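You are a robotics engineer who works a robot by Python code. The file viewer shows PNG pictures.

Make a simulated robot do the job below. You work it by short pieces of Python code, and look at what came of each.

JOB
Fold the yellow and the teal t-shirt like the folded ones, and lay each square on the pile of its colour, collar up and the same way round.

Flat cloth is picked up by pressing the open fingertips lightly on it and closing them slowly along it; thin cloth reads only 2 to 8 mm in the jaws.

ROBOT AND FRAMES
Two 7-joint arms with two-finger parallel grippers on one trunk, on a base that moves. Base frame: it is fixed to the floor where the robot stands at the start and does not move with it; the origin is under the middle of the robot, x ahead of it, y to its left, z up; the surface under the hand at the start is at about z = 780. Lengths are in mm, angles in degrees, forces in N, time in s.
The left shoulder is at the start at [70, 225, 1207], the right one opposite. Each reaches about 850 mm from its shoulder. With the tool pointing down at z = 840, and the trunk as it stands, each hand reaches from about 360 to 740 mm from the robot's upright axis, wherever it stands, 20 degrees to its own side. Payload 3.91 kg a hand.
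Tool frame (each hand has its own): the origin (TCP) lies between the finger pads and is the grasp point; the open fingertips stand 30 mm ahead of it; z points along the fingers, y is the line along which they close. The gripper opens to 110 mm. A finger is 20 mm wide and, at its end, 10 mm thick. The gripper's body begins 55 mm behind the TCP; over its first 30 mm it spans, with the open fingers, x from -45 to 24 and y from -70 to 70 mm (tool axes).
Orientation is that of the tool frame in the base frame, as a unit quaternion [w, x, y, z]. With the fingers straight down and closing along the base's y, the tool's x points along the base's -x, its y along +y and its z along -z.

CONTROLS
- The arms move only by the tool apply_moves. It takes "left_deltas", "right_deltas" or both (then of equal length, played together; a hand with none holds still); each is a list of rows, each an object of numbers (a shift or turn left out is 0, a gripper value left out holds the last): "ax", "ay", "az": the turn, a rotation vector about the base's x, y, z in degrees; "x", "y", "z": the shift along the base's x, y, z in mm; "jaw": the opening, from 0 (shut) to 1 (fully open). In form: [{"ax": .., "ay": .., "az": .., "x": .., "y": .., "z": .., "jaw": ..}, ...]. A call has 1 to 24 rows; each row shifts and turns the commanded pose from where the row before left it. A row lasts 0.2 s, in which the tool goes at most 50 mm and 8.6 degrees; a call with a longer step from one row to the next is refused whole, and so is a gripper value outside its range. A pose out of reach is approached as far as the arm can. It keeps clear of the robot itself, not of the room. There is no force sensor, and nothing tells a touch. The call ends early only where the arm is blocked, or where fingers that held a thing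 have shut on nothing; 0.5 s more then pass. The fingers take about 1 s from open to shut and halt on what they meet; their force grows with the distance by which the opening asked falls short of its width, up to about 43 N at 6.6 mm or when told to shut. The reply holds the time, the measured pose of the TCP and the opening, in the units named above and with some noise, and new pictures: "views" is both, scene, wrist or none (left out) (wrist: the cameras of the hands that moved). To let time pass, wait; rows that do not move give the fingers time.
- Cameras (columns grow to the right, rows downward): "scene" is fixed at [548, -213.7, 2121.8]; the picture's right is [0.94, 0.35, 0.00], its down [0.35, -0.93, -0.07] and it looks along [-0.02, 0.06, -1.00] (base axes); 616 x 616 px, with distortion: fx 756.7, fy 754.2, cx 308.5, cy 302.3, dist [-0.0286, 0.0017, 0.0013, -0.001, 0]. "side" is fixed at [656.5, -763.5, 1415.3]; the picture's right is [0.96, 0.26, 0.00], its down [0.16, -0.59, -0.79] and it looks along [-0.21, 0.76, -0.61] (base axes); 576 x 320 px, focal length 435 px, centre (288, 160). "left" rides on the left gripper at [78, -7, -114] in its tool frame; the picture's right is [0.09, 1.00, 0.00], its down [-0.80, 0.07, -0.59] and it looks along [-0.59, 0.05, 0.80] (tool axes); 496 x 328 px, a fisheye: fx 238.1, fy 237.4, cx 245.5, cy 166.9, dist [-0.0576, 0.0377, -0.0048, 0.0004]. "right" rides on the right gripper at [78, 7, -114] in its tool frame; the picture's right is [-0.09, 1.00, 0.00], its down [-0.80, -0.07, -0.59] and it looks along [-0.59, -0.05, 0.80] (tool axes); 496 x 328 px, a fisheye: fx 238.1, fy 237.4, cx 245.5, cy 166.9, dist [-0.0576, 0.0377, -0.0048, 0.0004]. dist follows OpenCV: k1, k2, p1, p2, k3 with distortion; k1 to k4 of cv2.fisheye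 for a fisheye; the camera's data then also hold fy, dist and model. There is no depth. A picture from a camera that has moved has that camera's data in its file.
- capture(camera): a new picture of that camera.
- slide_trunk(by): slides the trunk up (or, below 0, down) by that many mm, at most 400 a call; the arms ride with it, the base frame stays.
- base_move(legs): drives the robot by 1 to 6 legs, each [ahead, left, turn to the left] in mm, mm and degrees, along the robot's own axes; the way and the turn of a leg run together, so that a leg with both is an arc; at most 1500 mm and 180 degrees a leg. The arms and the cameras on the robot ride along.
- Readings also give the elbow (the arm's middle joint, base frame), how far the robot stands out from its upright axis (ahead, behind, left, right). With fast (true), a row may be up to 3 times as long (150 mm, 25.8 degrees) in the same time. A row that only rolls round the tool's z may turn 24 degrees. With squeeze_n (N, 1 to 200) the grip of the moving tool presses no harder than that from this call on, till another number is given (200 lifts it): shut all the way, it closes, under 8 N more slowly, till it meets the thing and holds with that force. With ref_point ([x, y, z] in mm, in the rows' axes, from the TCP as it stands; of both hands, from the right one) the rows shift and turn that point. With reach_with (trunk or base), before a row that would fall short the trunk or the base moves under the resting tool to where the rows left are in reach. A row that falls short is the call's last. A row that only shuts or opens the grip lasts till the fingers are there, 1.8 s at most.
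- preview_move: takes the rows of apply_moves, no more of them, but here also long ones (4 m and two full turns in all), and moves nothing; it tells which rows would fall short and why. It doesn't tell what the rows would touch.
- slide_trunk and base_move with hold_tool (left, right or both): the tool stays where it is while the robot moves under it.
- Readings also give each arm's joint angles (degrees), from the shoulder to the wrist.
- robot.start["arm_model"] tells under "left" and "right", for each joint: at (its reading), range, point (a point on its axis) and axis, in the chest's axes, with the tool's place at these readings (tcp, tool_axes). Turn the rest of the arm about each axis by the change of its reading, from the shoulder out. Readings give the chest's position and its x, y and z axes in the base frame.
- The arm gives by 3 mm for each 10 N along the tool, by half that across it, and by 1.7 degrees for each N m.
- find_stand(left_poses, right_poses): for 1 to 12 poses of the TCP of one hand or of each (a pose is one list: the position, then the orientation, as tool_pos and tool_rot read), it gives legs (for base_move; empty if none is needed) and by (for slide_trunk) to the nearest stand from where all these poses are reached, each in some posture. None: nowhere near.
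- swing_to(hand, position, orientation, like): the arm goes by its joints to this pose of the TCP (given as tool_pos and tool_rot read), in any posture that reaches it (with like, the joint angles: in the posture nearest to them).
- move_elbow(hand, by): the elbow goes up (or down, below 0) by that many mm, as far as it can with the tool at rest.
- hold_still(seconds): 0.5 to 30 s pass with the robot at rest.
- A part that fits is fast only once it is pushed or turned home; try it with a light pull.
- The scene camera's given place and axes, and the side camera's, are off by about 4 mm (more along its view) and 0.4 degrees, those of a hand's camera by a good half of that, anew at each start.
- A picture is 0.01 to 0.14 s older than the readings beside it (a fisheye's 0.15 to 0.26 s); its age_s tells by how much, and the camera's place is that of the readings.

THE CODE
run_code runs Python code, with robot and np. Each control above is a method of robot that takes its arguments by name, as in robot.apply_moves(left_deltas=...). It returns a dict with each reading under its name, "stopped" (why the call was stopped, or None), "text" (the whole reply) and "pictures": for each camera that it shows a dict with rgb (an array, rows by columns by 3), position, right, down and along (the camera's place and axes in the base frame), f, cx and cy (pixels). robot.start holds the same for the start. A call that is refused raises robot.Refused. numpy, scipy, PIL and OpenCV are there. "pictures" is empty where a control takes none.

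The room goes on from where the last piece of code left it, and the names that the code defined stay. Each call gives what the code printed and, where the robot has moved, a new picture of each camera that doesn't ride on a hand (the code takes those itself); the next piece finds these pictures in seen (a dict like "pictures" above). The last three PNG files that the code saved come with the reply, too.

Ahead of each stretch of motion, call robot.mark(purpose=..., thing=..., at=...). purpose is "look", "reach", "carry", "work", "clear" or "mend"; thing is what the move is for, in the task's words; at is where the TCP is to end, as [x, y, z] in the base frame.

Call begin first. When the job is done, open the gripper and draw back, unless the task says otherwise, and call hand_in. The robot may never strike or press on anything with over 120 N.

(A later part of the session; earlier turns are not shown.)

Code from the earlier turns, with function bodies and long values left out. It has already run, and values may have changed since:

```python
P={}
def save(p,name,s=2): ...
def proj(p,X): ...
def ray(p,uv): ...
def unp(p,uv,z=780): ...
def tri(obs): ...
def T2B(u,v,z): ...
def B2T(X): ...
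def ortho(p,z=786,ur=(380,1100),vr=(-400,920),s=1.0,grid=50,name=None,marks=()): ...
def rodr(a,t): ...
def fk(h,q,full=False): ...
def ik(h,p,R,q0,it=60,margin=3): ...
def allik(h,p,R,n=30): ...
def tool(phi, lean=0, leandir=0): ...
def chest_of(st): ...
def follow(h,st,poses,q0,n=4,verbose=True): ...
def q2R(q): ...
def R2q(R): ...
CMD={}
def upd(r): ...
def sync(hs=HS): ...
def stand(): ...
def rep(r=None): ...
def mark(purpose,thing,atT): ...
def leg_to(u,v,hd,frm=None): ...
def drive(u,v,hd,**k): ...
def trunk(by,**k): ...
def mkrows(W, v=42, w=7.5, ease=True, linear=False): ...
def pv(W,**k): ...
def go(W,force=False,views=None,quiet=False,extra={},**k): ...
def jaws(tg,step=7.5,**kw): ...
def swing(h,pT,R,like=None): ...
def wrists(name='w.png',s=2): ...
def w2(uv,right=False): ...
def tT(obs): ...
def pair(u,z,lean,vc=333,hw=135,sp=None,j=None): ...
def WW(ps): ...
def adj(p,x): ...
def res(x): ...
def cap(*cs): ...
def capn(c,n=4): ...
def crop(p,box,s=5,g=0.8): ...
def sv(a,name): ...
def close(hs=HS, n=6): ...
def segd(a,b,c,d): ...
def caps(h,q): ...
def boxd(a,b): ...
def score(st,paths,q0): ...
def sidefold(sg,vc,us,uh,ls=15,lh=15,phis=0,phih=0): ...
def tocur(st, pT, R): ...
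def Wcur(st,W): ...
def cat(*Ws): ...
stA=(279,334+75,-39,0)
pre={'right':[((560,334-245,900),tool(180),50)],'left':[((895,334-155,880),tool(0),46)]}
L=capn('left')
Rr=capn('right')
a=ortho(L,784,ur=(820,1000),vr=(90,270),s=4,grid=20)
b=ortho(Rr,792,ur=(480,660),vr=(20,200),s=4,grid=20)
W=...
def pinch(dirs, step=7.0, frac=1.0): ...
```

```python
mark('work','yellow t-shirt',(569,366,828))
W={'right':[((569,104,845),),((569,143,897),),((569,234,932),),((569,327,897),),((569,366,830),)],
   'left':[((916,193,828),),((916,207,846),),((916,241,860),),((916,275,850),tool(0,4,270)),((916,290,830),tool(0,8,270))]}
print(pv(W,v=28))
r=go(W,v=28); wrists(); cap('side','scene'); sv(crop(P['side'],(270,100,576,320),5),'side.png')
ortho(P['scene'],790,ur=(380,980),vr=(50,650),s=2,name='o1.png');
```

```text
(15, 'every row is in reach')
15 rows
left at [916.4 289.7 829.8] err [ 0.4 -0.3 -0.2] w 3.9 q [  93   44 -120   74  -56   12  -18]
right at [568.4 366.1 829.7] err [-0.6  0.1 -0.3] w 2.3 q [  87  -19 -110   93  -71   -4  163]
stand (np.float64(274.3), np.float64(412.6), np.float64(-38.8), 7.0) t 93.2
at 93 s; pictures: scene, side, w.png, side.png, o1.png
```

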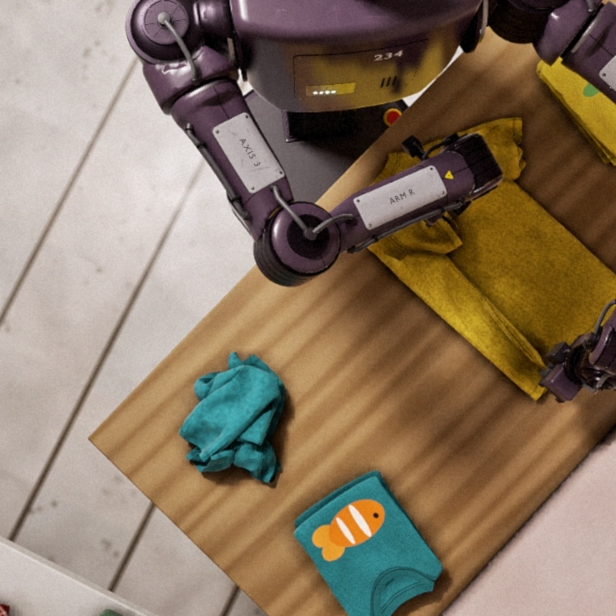

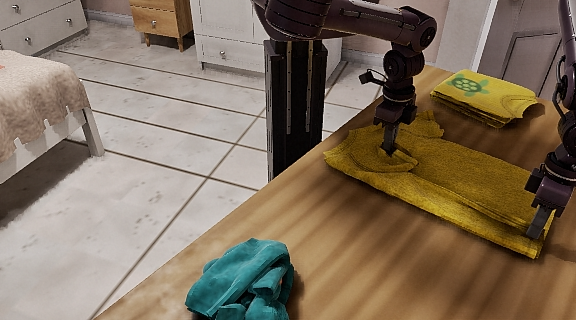

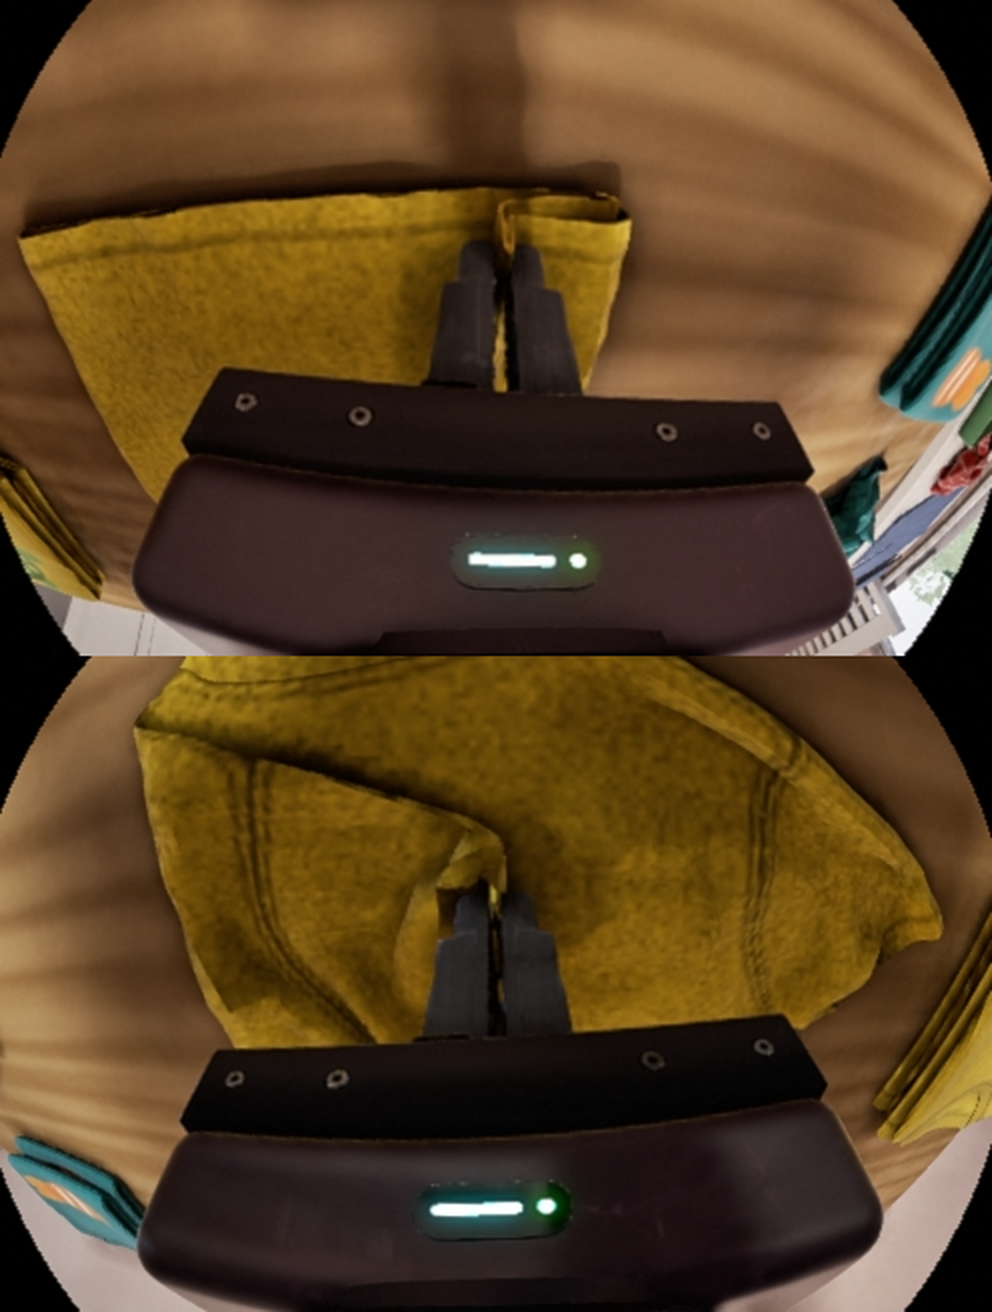

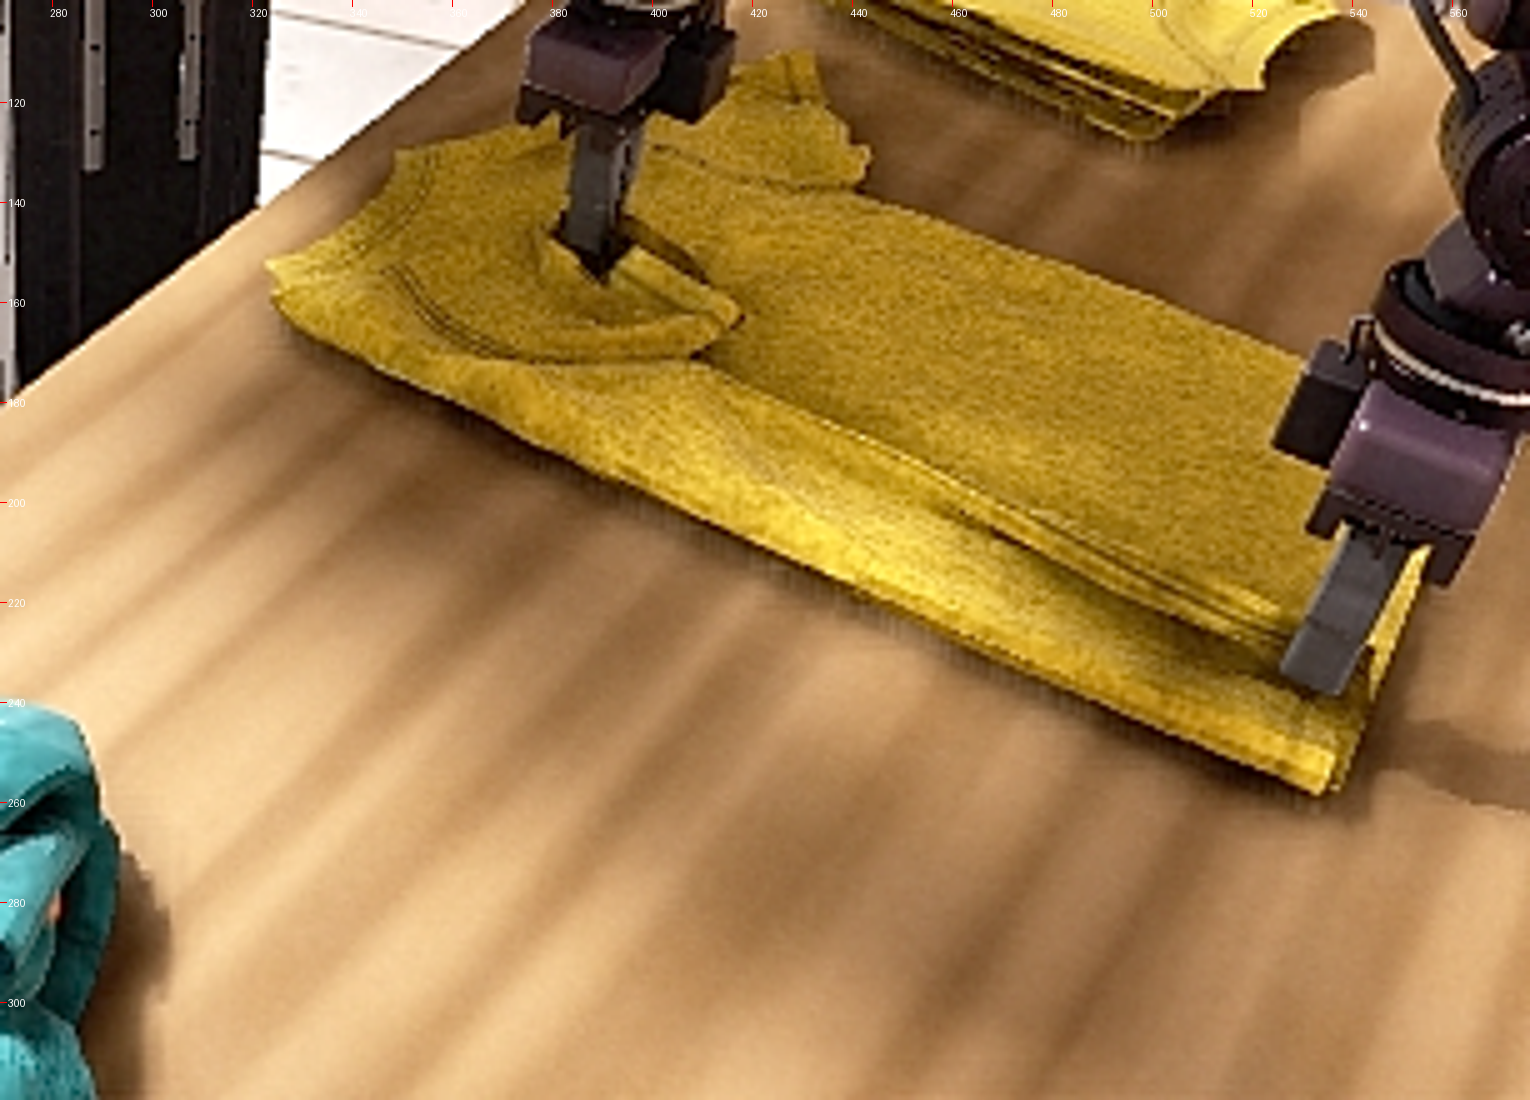

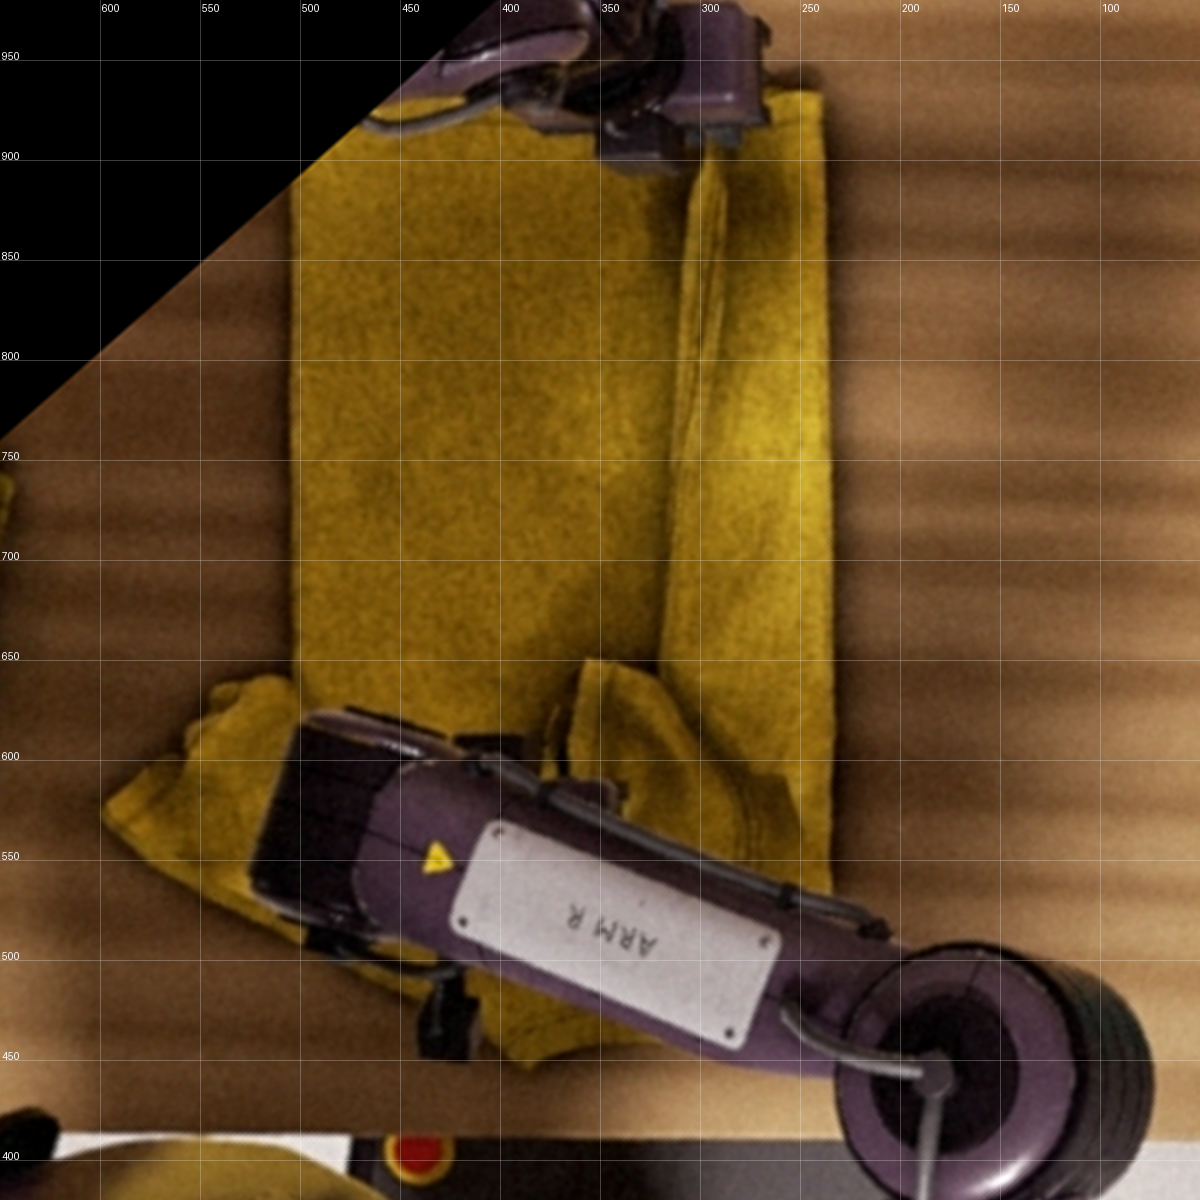

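```python
mark('clear','yellow t-shirt',(600,400,900))
W={'right':[((568,364,829),None,24,0.6),((568,372,850),None,34,10),((580,372,890),None,46)],
   'left':[((916,294,829),None,24,1.2),((916,306,850),None,34,10),((900,320,885),tool(0),46)]}
print(pv(W,v=28))
r=go(W,v=28); wrists(); cap('side','scene'); sv(crop(P['side'],(270,100,576,320),5),'side.png')
```

```text
(12, 'every row is in reach')
12 rows
left at [900.2 319.6 885. ] err [ 0.2 -0.4  0. ] w 46.0 q [ 102   46 -122   82  -68   12  -15]
right at [579.3 372.7 890.1] err [-0.7  0.7  0.1] w 46.0 q [  94  -20 -103   95  -75    2  166]
stand (np.float64(274.3), np.float64(412.6), np.float64(-38.8), 4.8) t 96.8
at 97 s; pictures: scene, side, w.png, side.png
```

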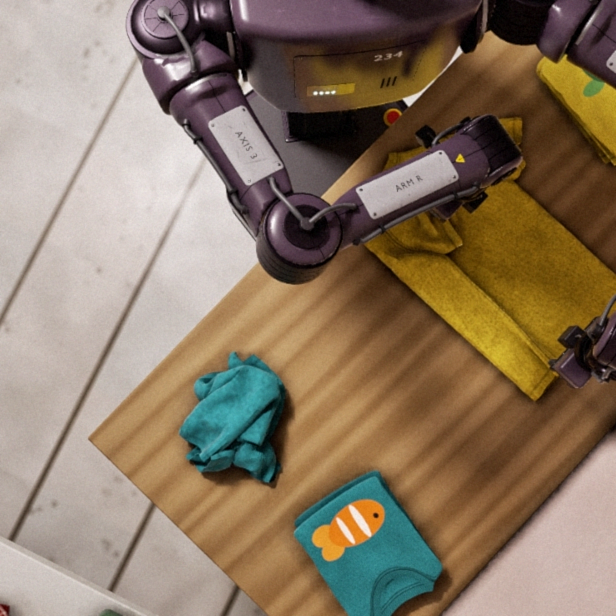

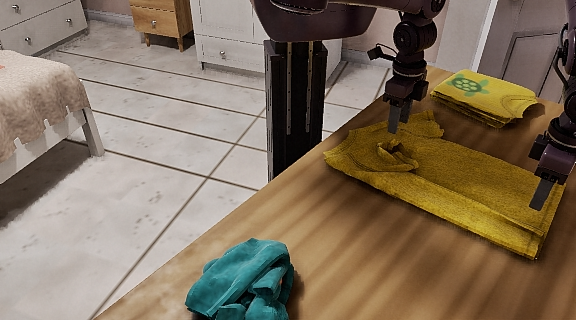

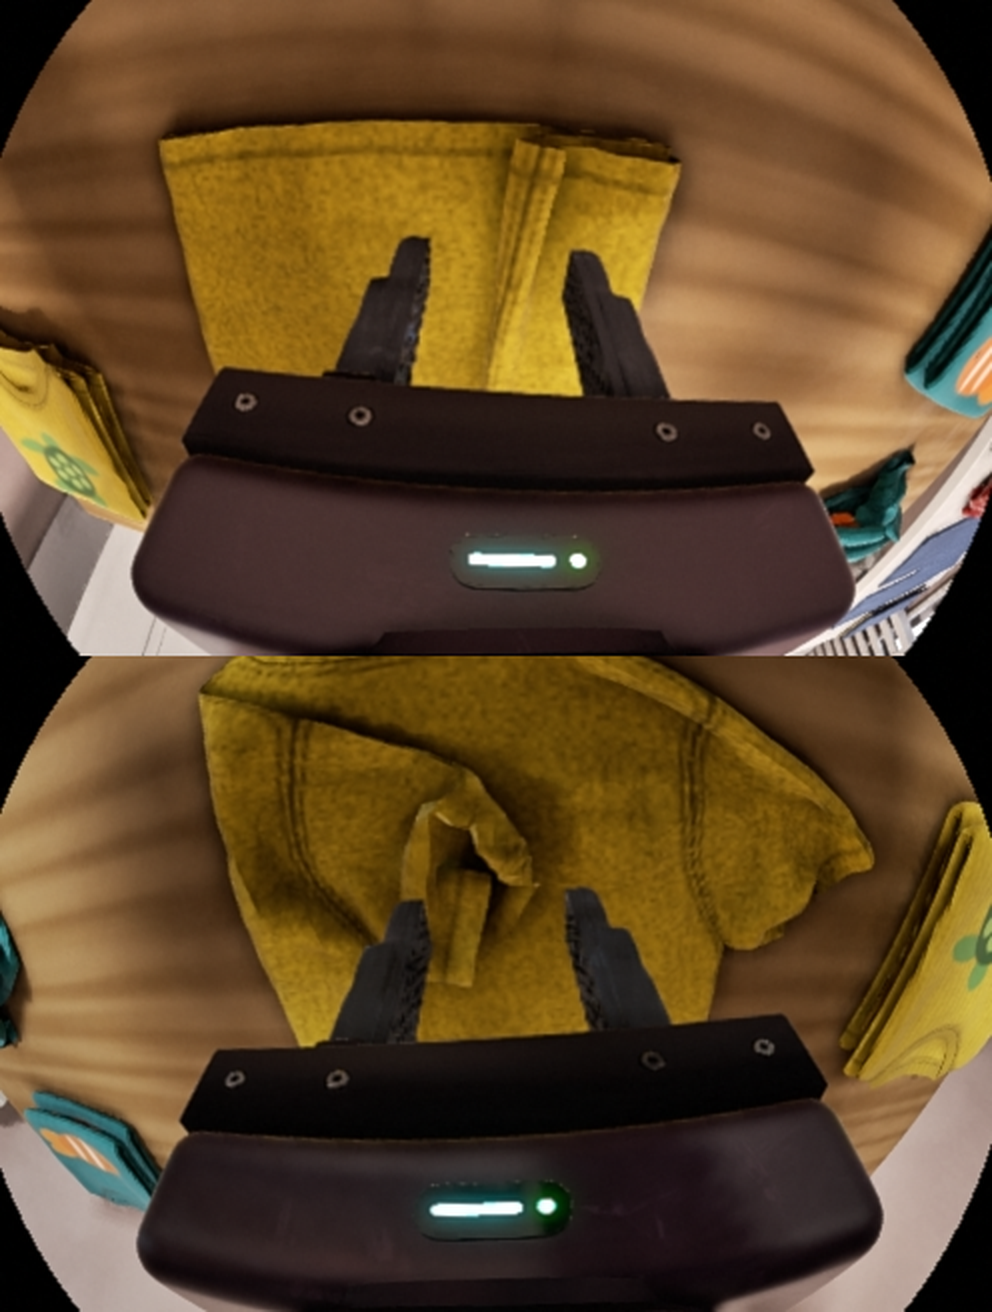

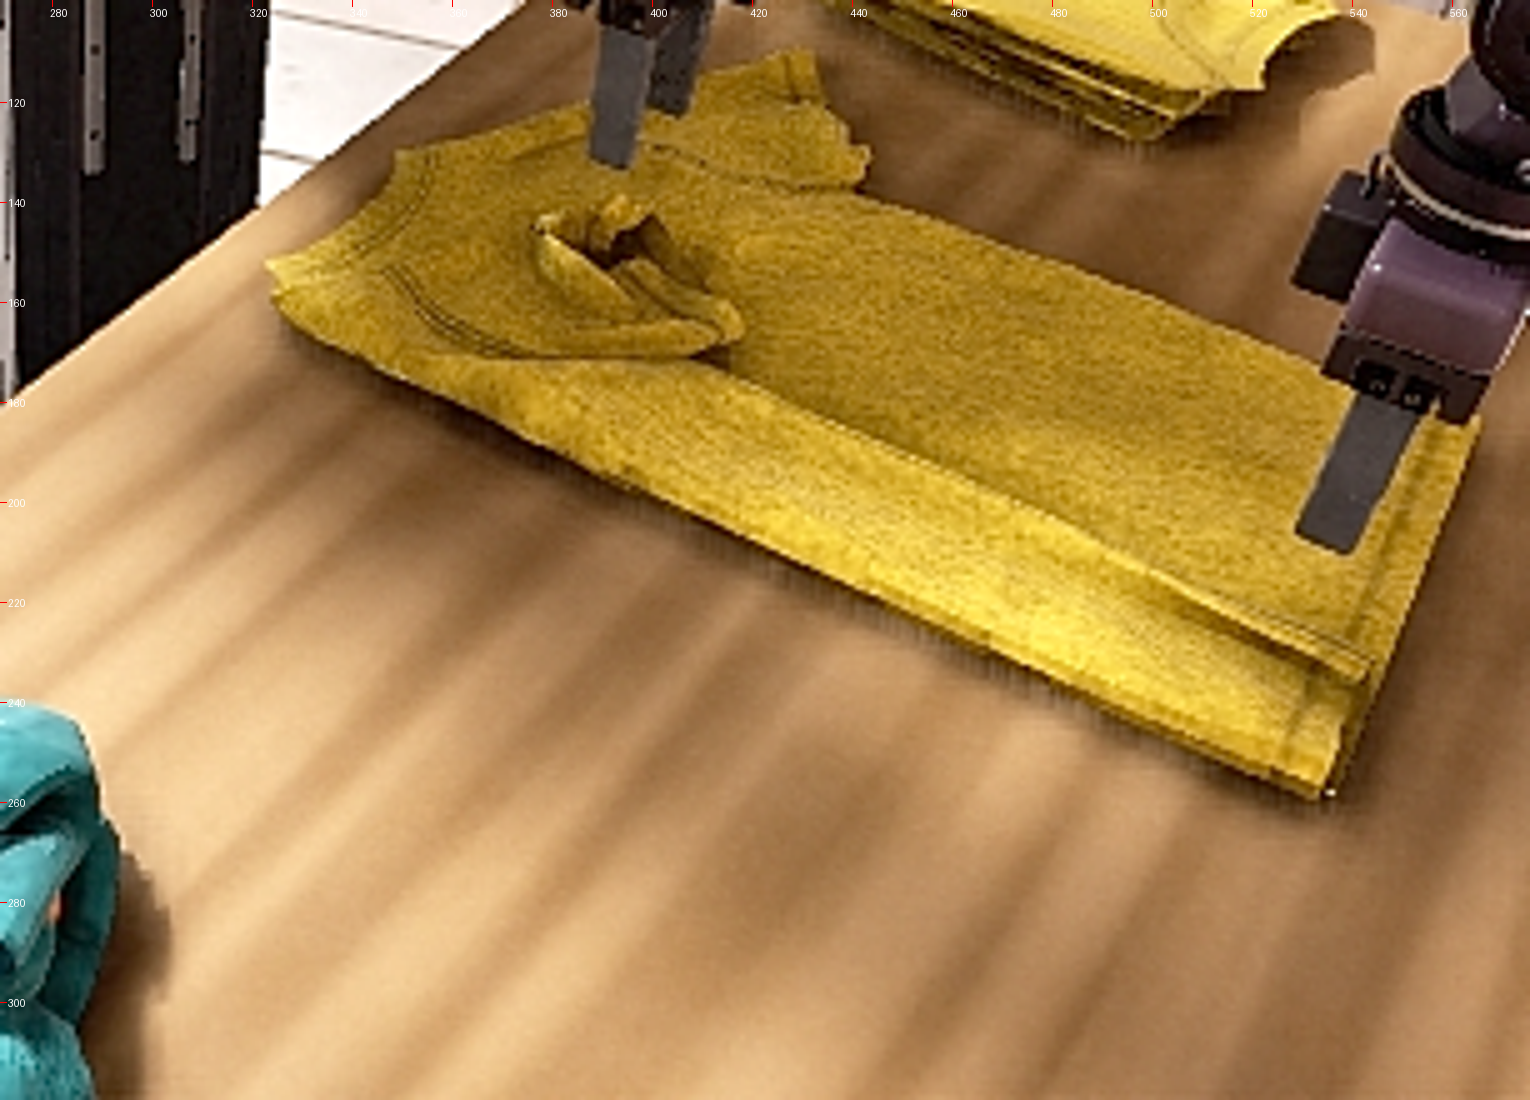

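```python
stB=(280,326-72,39,0)
s,hm=sidefold(1,326,574,910,0,0,180,0)
pre={'left':[((540,600,915),tool(130)),((575,400,900),tool(170)),((578,320,870),tool(180))],'right':[((620,420,900),tool(320)),((800,440,890),tool(350)),((900,470,880),tool(0))]}
print(pv(Wcur(stB,cat(pre,{'left':s,'right':hm}))))
mark('reach','yellow t-shirt',(574,575,812))
r=drive(*stB[:3])
cap('scene'); ortho(P['scene'],790,ur=(380,980),vr=(50,650),s=2,name='o1.png');
print(pv(cat(pre,{'left':s,'right':hm})))
```

```text
(40, 'every row is in reach')
left at [486.5 847.7 885.1] err [0. 0. 0.] w 46.0 q [ 102   46 -122   82  -68   12  -15]
right at [377.7 540.8 889.8] err [0. 0. 0.] w 46.0 q [  94  -20 -103   95  -75    2  166]
stand (np.float64(280.6), np.float64(253.8), np.float64(40.9), 4.9) t 100.7
(39, "left hand would fall short: row 24 (row 24: the arm would meet the robot's body; short by 9.0 mm and 0.0 degrees; the last pose is in reach with the trunk moved by -500.0 mm; with reach_with the robot looks for a place from which the rows are in reach)")
at 101 s; pictures: scene, side, o1.png
```

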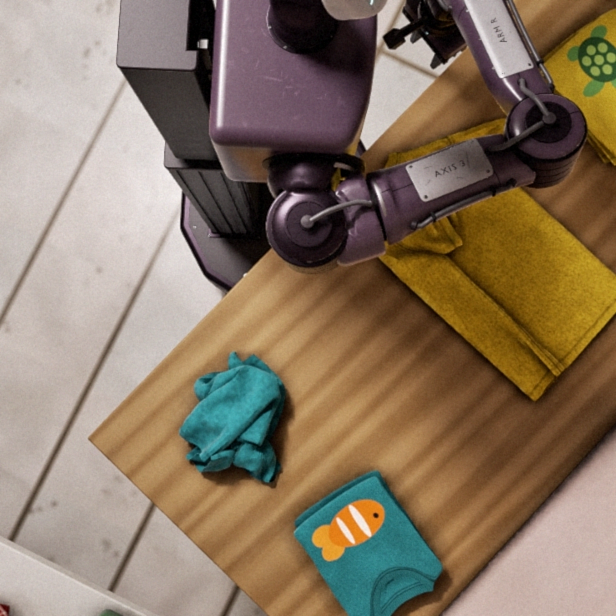

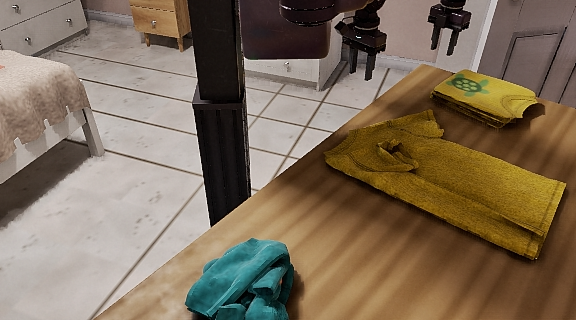

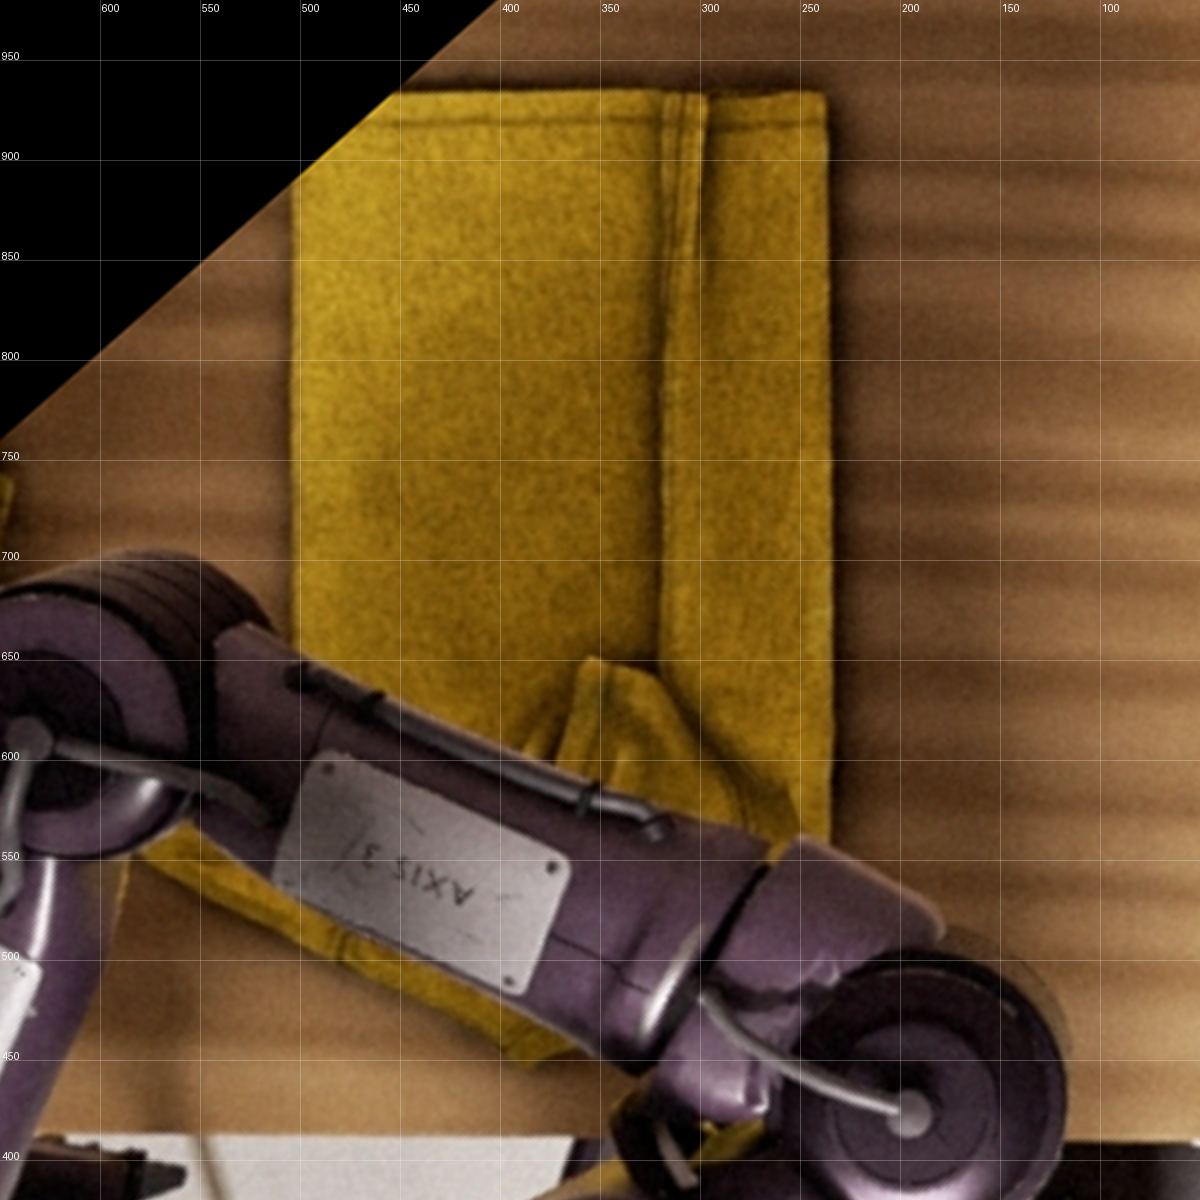

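```python
W={'left':[((540,640,915),tool(110),30),((575,400,895),tool(165),12),((576,312,860),tool(178),12),((576,312,829),tool(180),12,20),((576,365,828),None,12,18),((576,425,826),None,12,18),((572,500,870),None,46),((566,568,860),None,46)],
   'right':[((600,450,905),tool(300)),((780,440,890),tool(345)),((850,460,885),tool(0)),((865,465,882),),((875,470,880),),((885,475,875),),((895,480,865),),((905,485,855),)]}
print(pv(W))
r=go(W); wrists(); cap('side','scene'); sv(crop(P['side'],(270,100,576,320),5),'side.png')
a=ortho(P['right'],786,ur=(820,1000),vr=(400,580),s=4,grid=20);b=ortho(P['left'],790,ur=(480,660),vr=(460,640),s=4,grid=20)
sv(np.hstack([a,b]),'o1.png')
```

```text
(29, 'every row is in reach')
29 rows
left at [566.2 568.1 859.5] err [ 0.2  0.1 -0.5] w 46.0 q [  97   20 -115  104  -67    1  131]
right at [905.6 485.2 855. ] err [0.6 0.2 0. ] w 46.0 q [  96   20 -129   56  -62   24   -8]
stand (np.float64(280.6), np.float64(253.8), np.float64(40.9), 4.8) t 108.1
at 108 s; pictures: scene, side, w.png, side.png, o1.png
```

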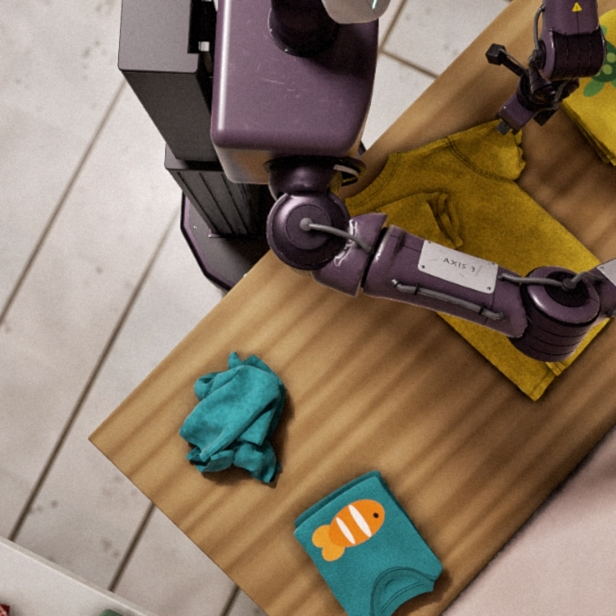

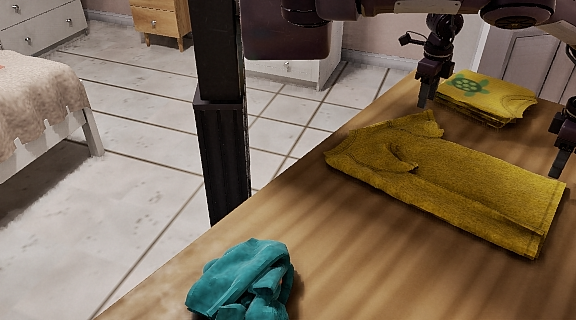

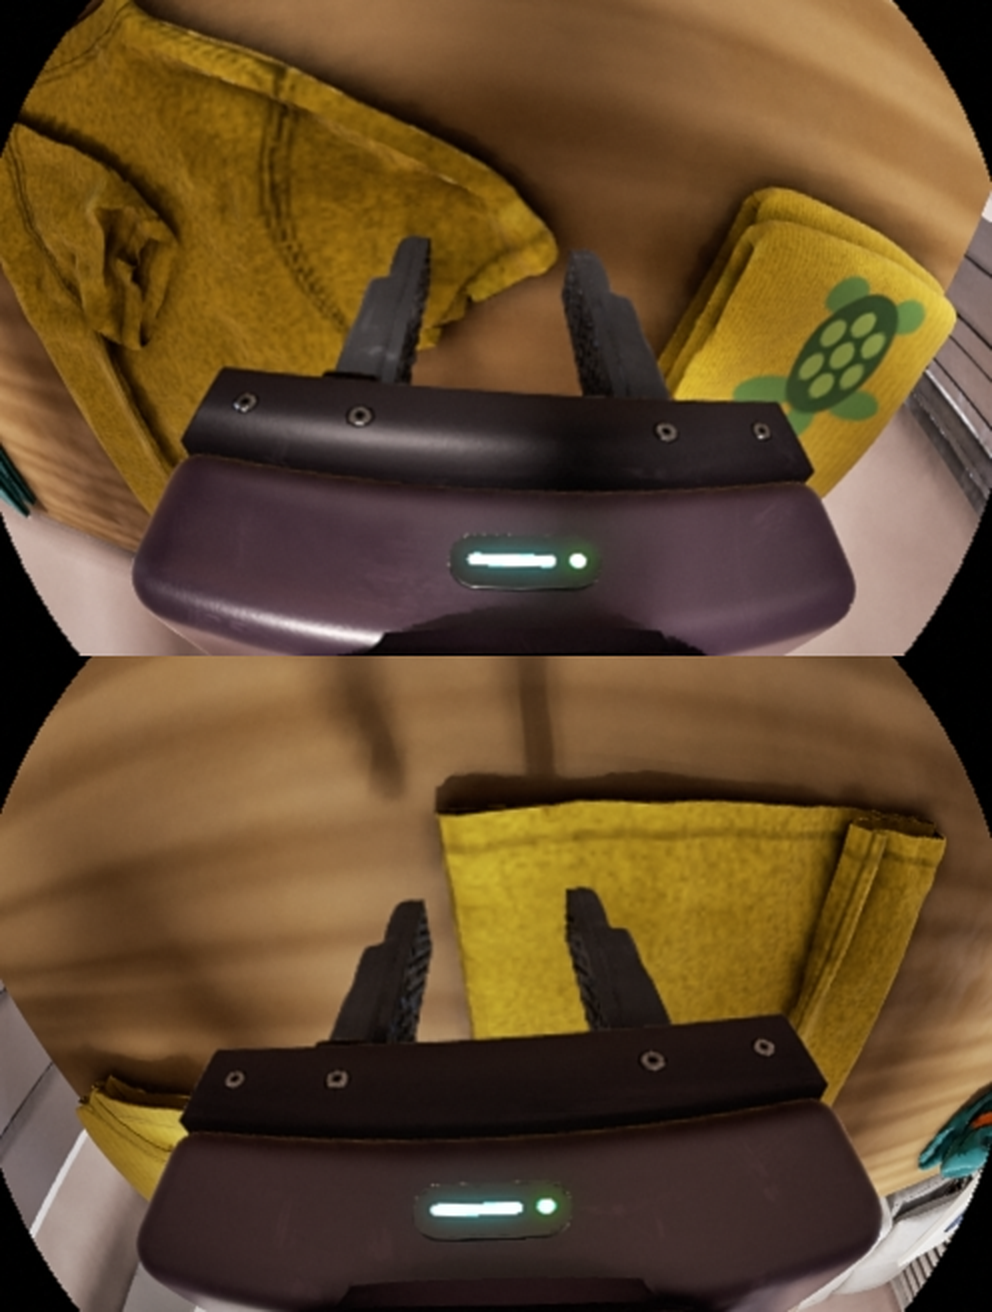

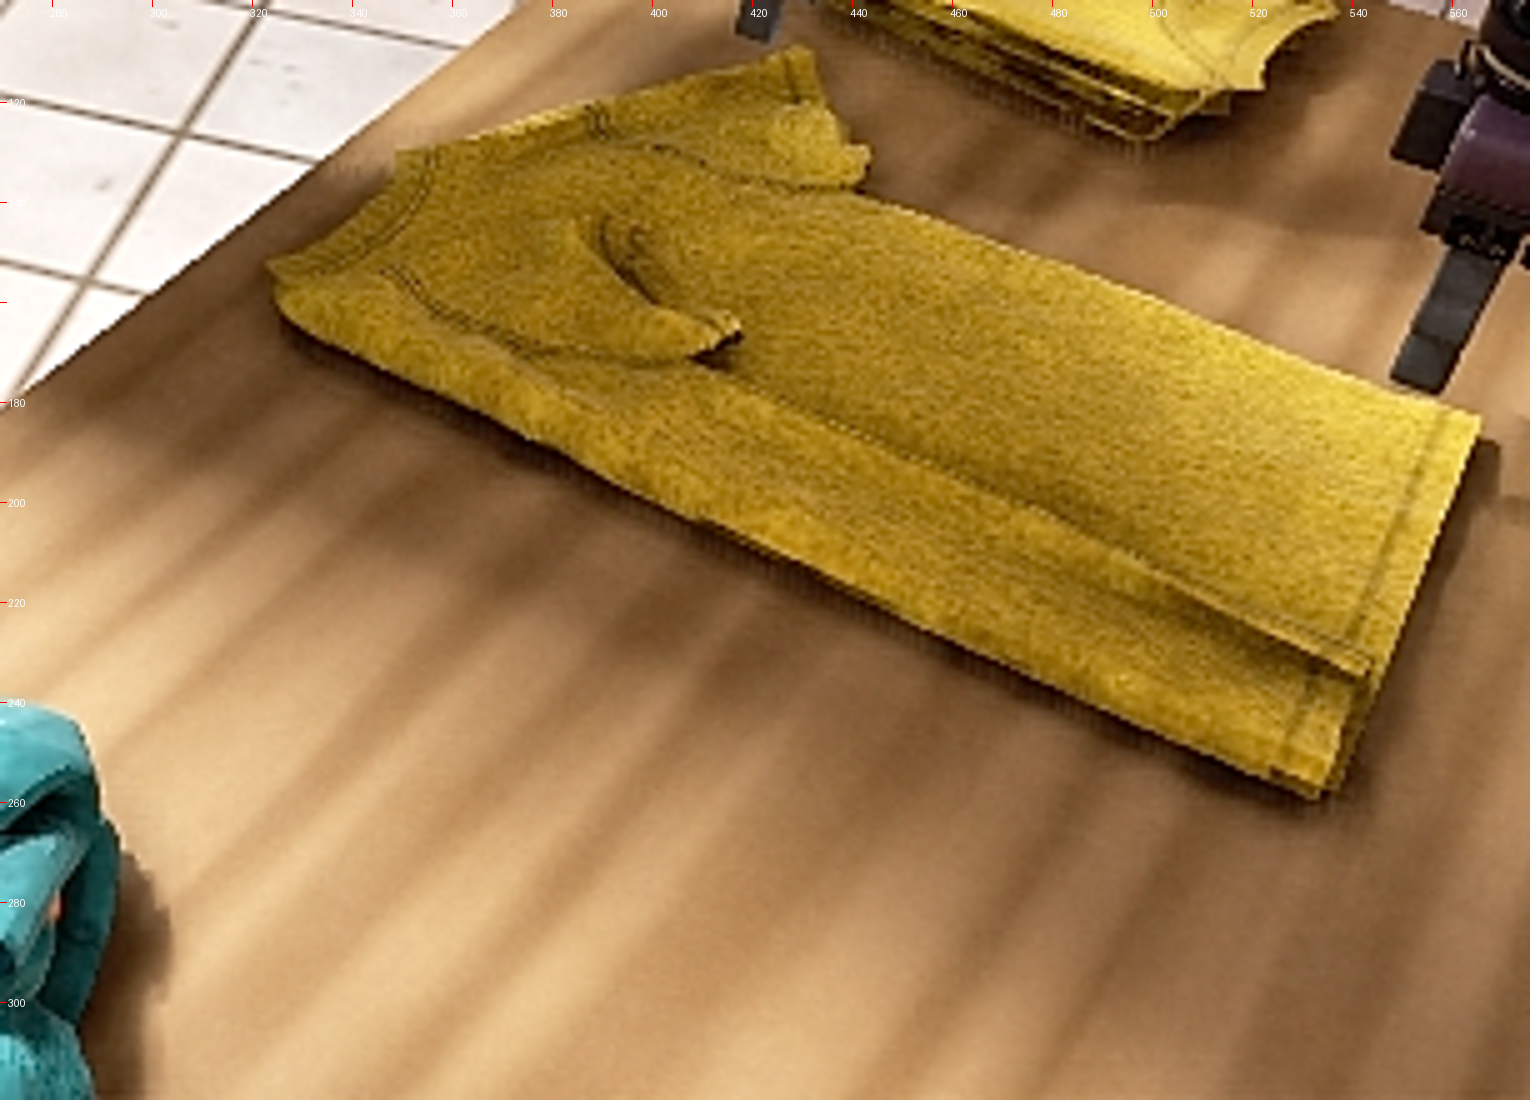

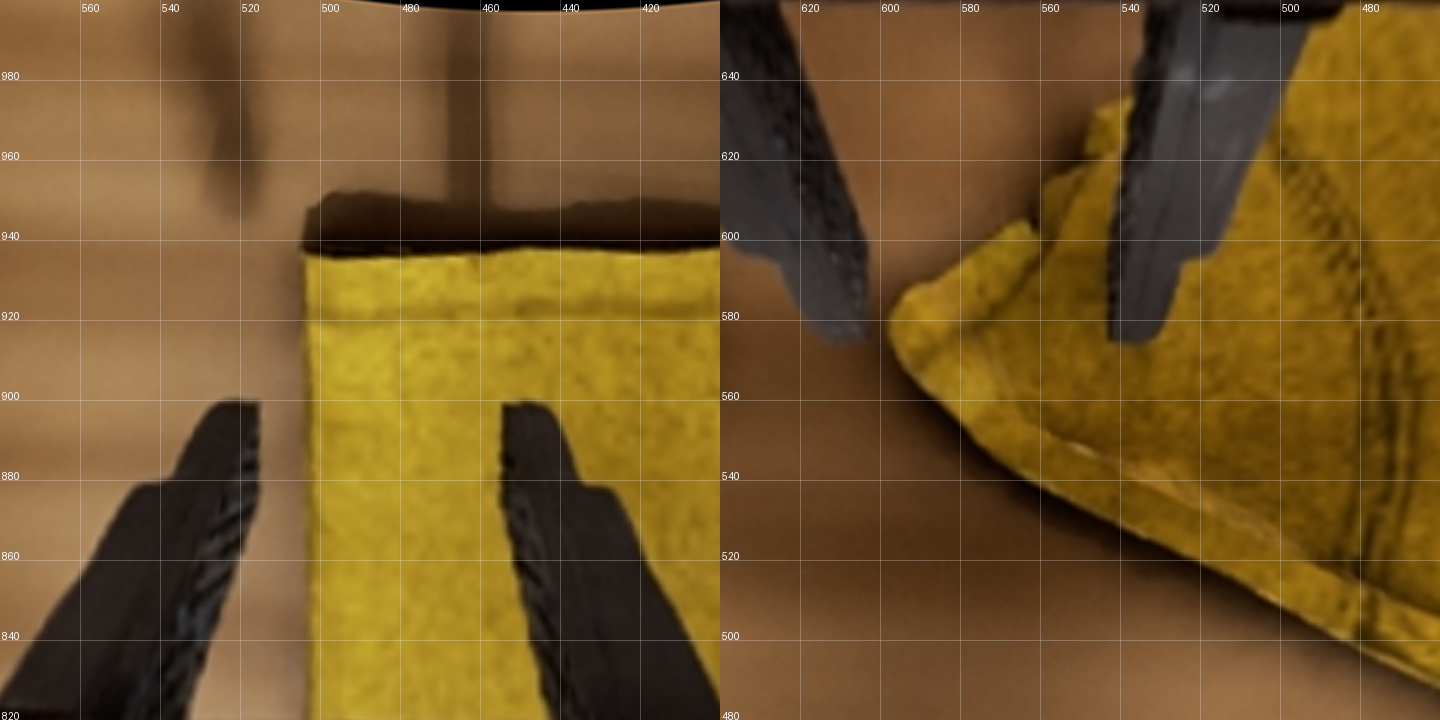

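```python
def pinch(dirs,step=11.0,frac=1.0):
    rows={};m=int(np.clip(np.ceil(max(CMD[h][2] for h in dirs)/step),3,16))
    for h,d in dirs.items():
        j=CMD[h][2]; sh=np.zeros(3) if d is None else T2B(d[0],d[1],0)*(j-5)/2*frac
        rows[h]=[dict(jaw=float(max(0,j*(1-(i+1)/m))/110),x=float(sh[0]/m),y=float(sh[1]/m)) for i in range(m)]+[dict(z=0.0)]
        CMD[h]=[CMD[h][0]+sh,CMD[h][1],0.]
    r=robot.apply_moves(**{h+'_deltas':rows[h] for h in dirs}); upd(r); rep(r); return r
r=go({'left':[((572,580,825),),((573,581,810.8),None,46,8)],'right':[((916,492,825),),((917,492,810.5),None,46,8)]},v=25)
r=pinch({'left':(0,-1),'right':(0,-1)},step=8); wrists(); cap('scene')
ortho(P['scene'],790,ur=(380,980),vr=(50,650),s=2,name='o1.png');
```

```text
5 rows
left at [573.4 580.7 812.2] err [ 0.4 -0.3  1.4] w 45.6 q [  92   18 -118   97  -62   -1  126]
right at [917.1 492.1 812.3] err [0.1 0.1 1.8] w 46.0 q [  88   15 -126   42  -62   25  -14]
stand (np.float64(280.6), np.float64(253.8), np.float64(40.9), 5.1) t 109.3
left at [573.9 561.6 812.3] err [0.9 1.1 1.5] w 2.3 q [  92   16 -118   98  -62   -2  130]
right at [917.6 473.2 812.4] err [0.6 1.7 1.9] w 3.1 q [  89   19 -125   49  -61   22  -14]
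stand (np.float64(280.7), np.float64(253.8), np.float64(40.9), 3.4) t 111.1
at 111 s; pictures: scene, side, w.png, o1.png
```

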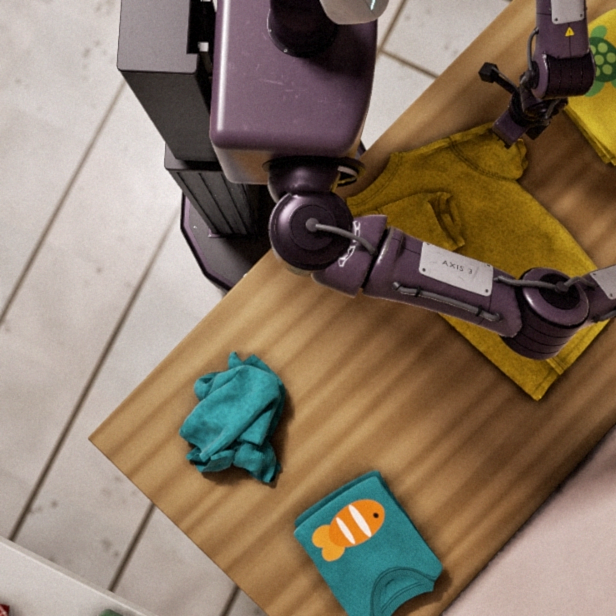

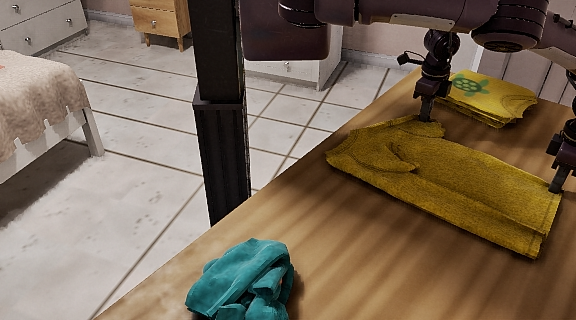

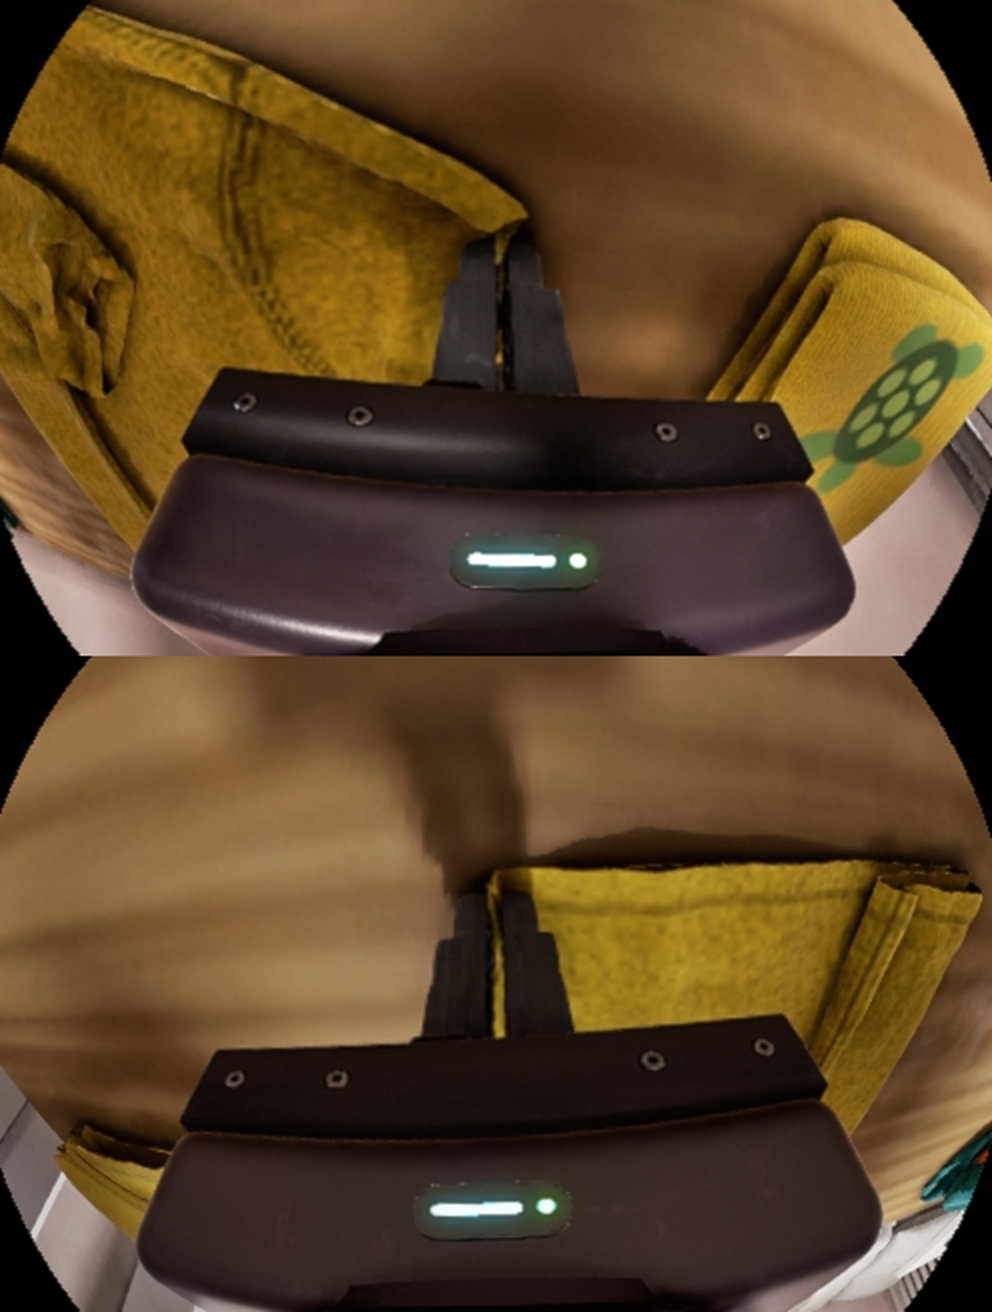

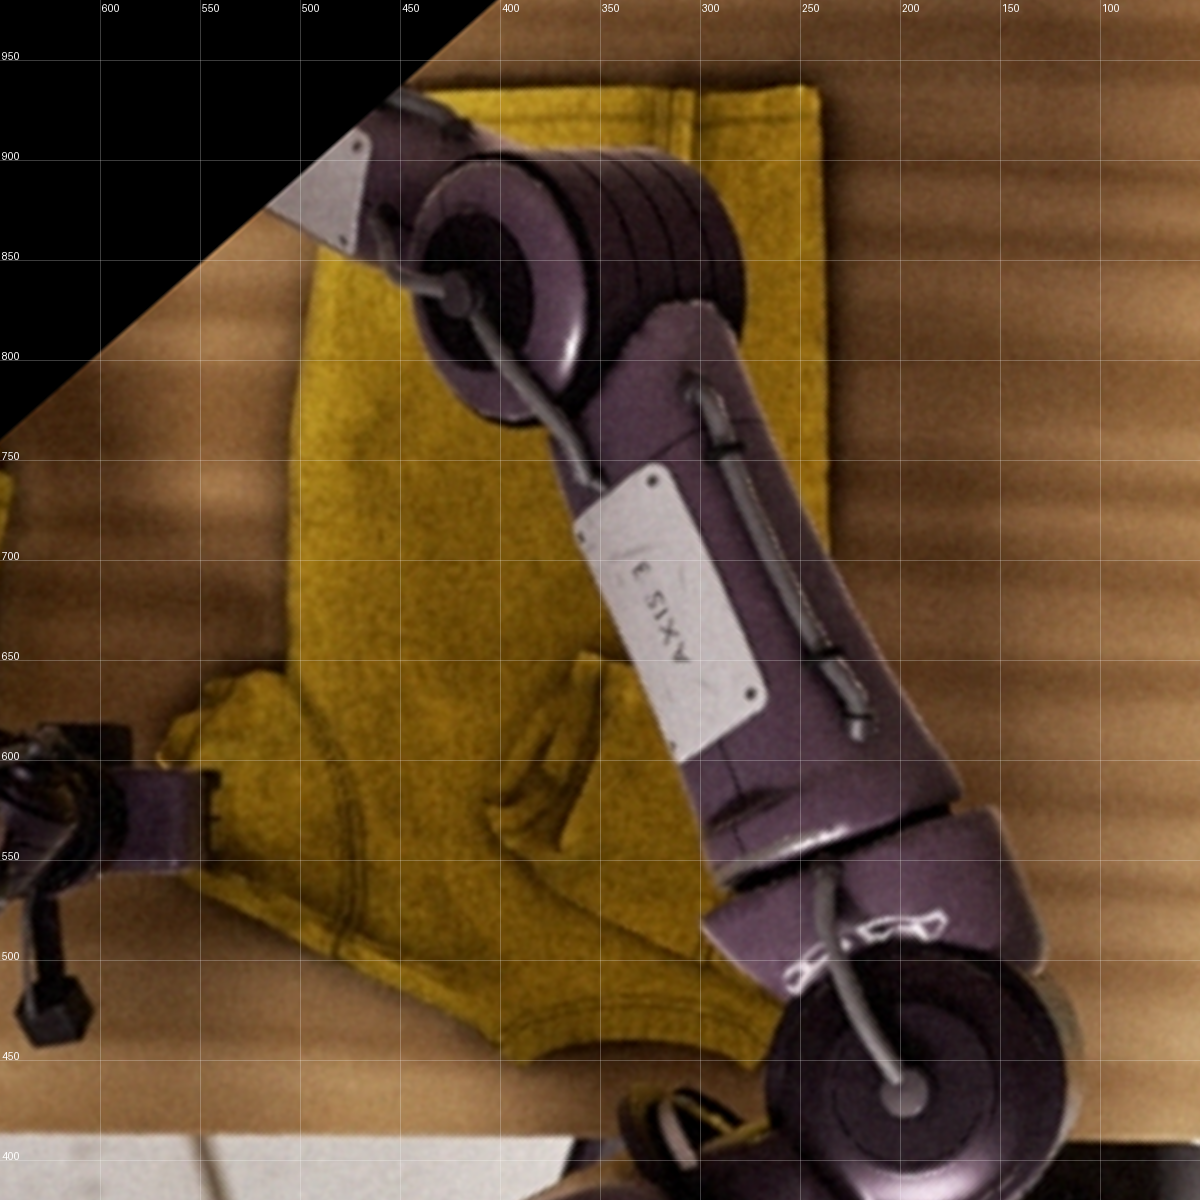

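```python
mark('work','yellow t-shirt',(571,311,838))
W={'left':[((573,557,845),),((573,521,893),),((572,436,925),),((571,350,895),),((570,312,838),)],
   'right':[((917,470,827),),((917,458,843),),((917,427,856),),((917,395,848),tool(0,5,90)),((917,378,828),tool(0,10,90))]}
print(pv(W,v=28))
r=go(W,v=28); wrists(); cap('side','scene'); sv(crop(P['side'],(270,100,576,320),5),'side.png')
ortho(P['scene'],790,ur=(380,980),vr=(50,650),s=2,name='o1.png');
```

```text
(14, 'every row is in reach')
14 rows
left at [570.5 311.5 837.9] err [ 0.5 -0.5 -0.1] w 2.3 q [  90  -19 -110   96  -70   -2  163]
right at [917.1 378.5 828.1] err [0.1 0.5 0.1] w 3.1 q [  94   48 -122   79  -53   11  -16]
stand (np.float64(280.6), np.float64(253.8), np.float64(40.9), 5.5) t 114.4
at 115 s; pictures: scene, side, w.png, side.png, o1.png
```

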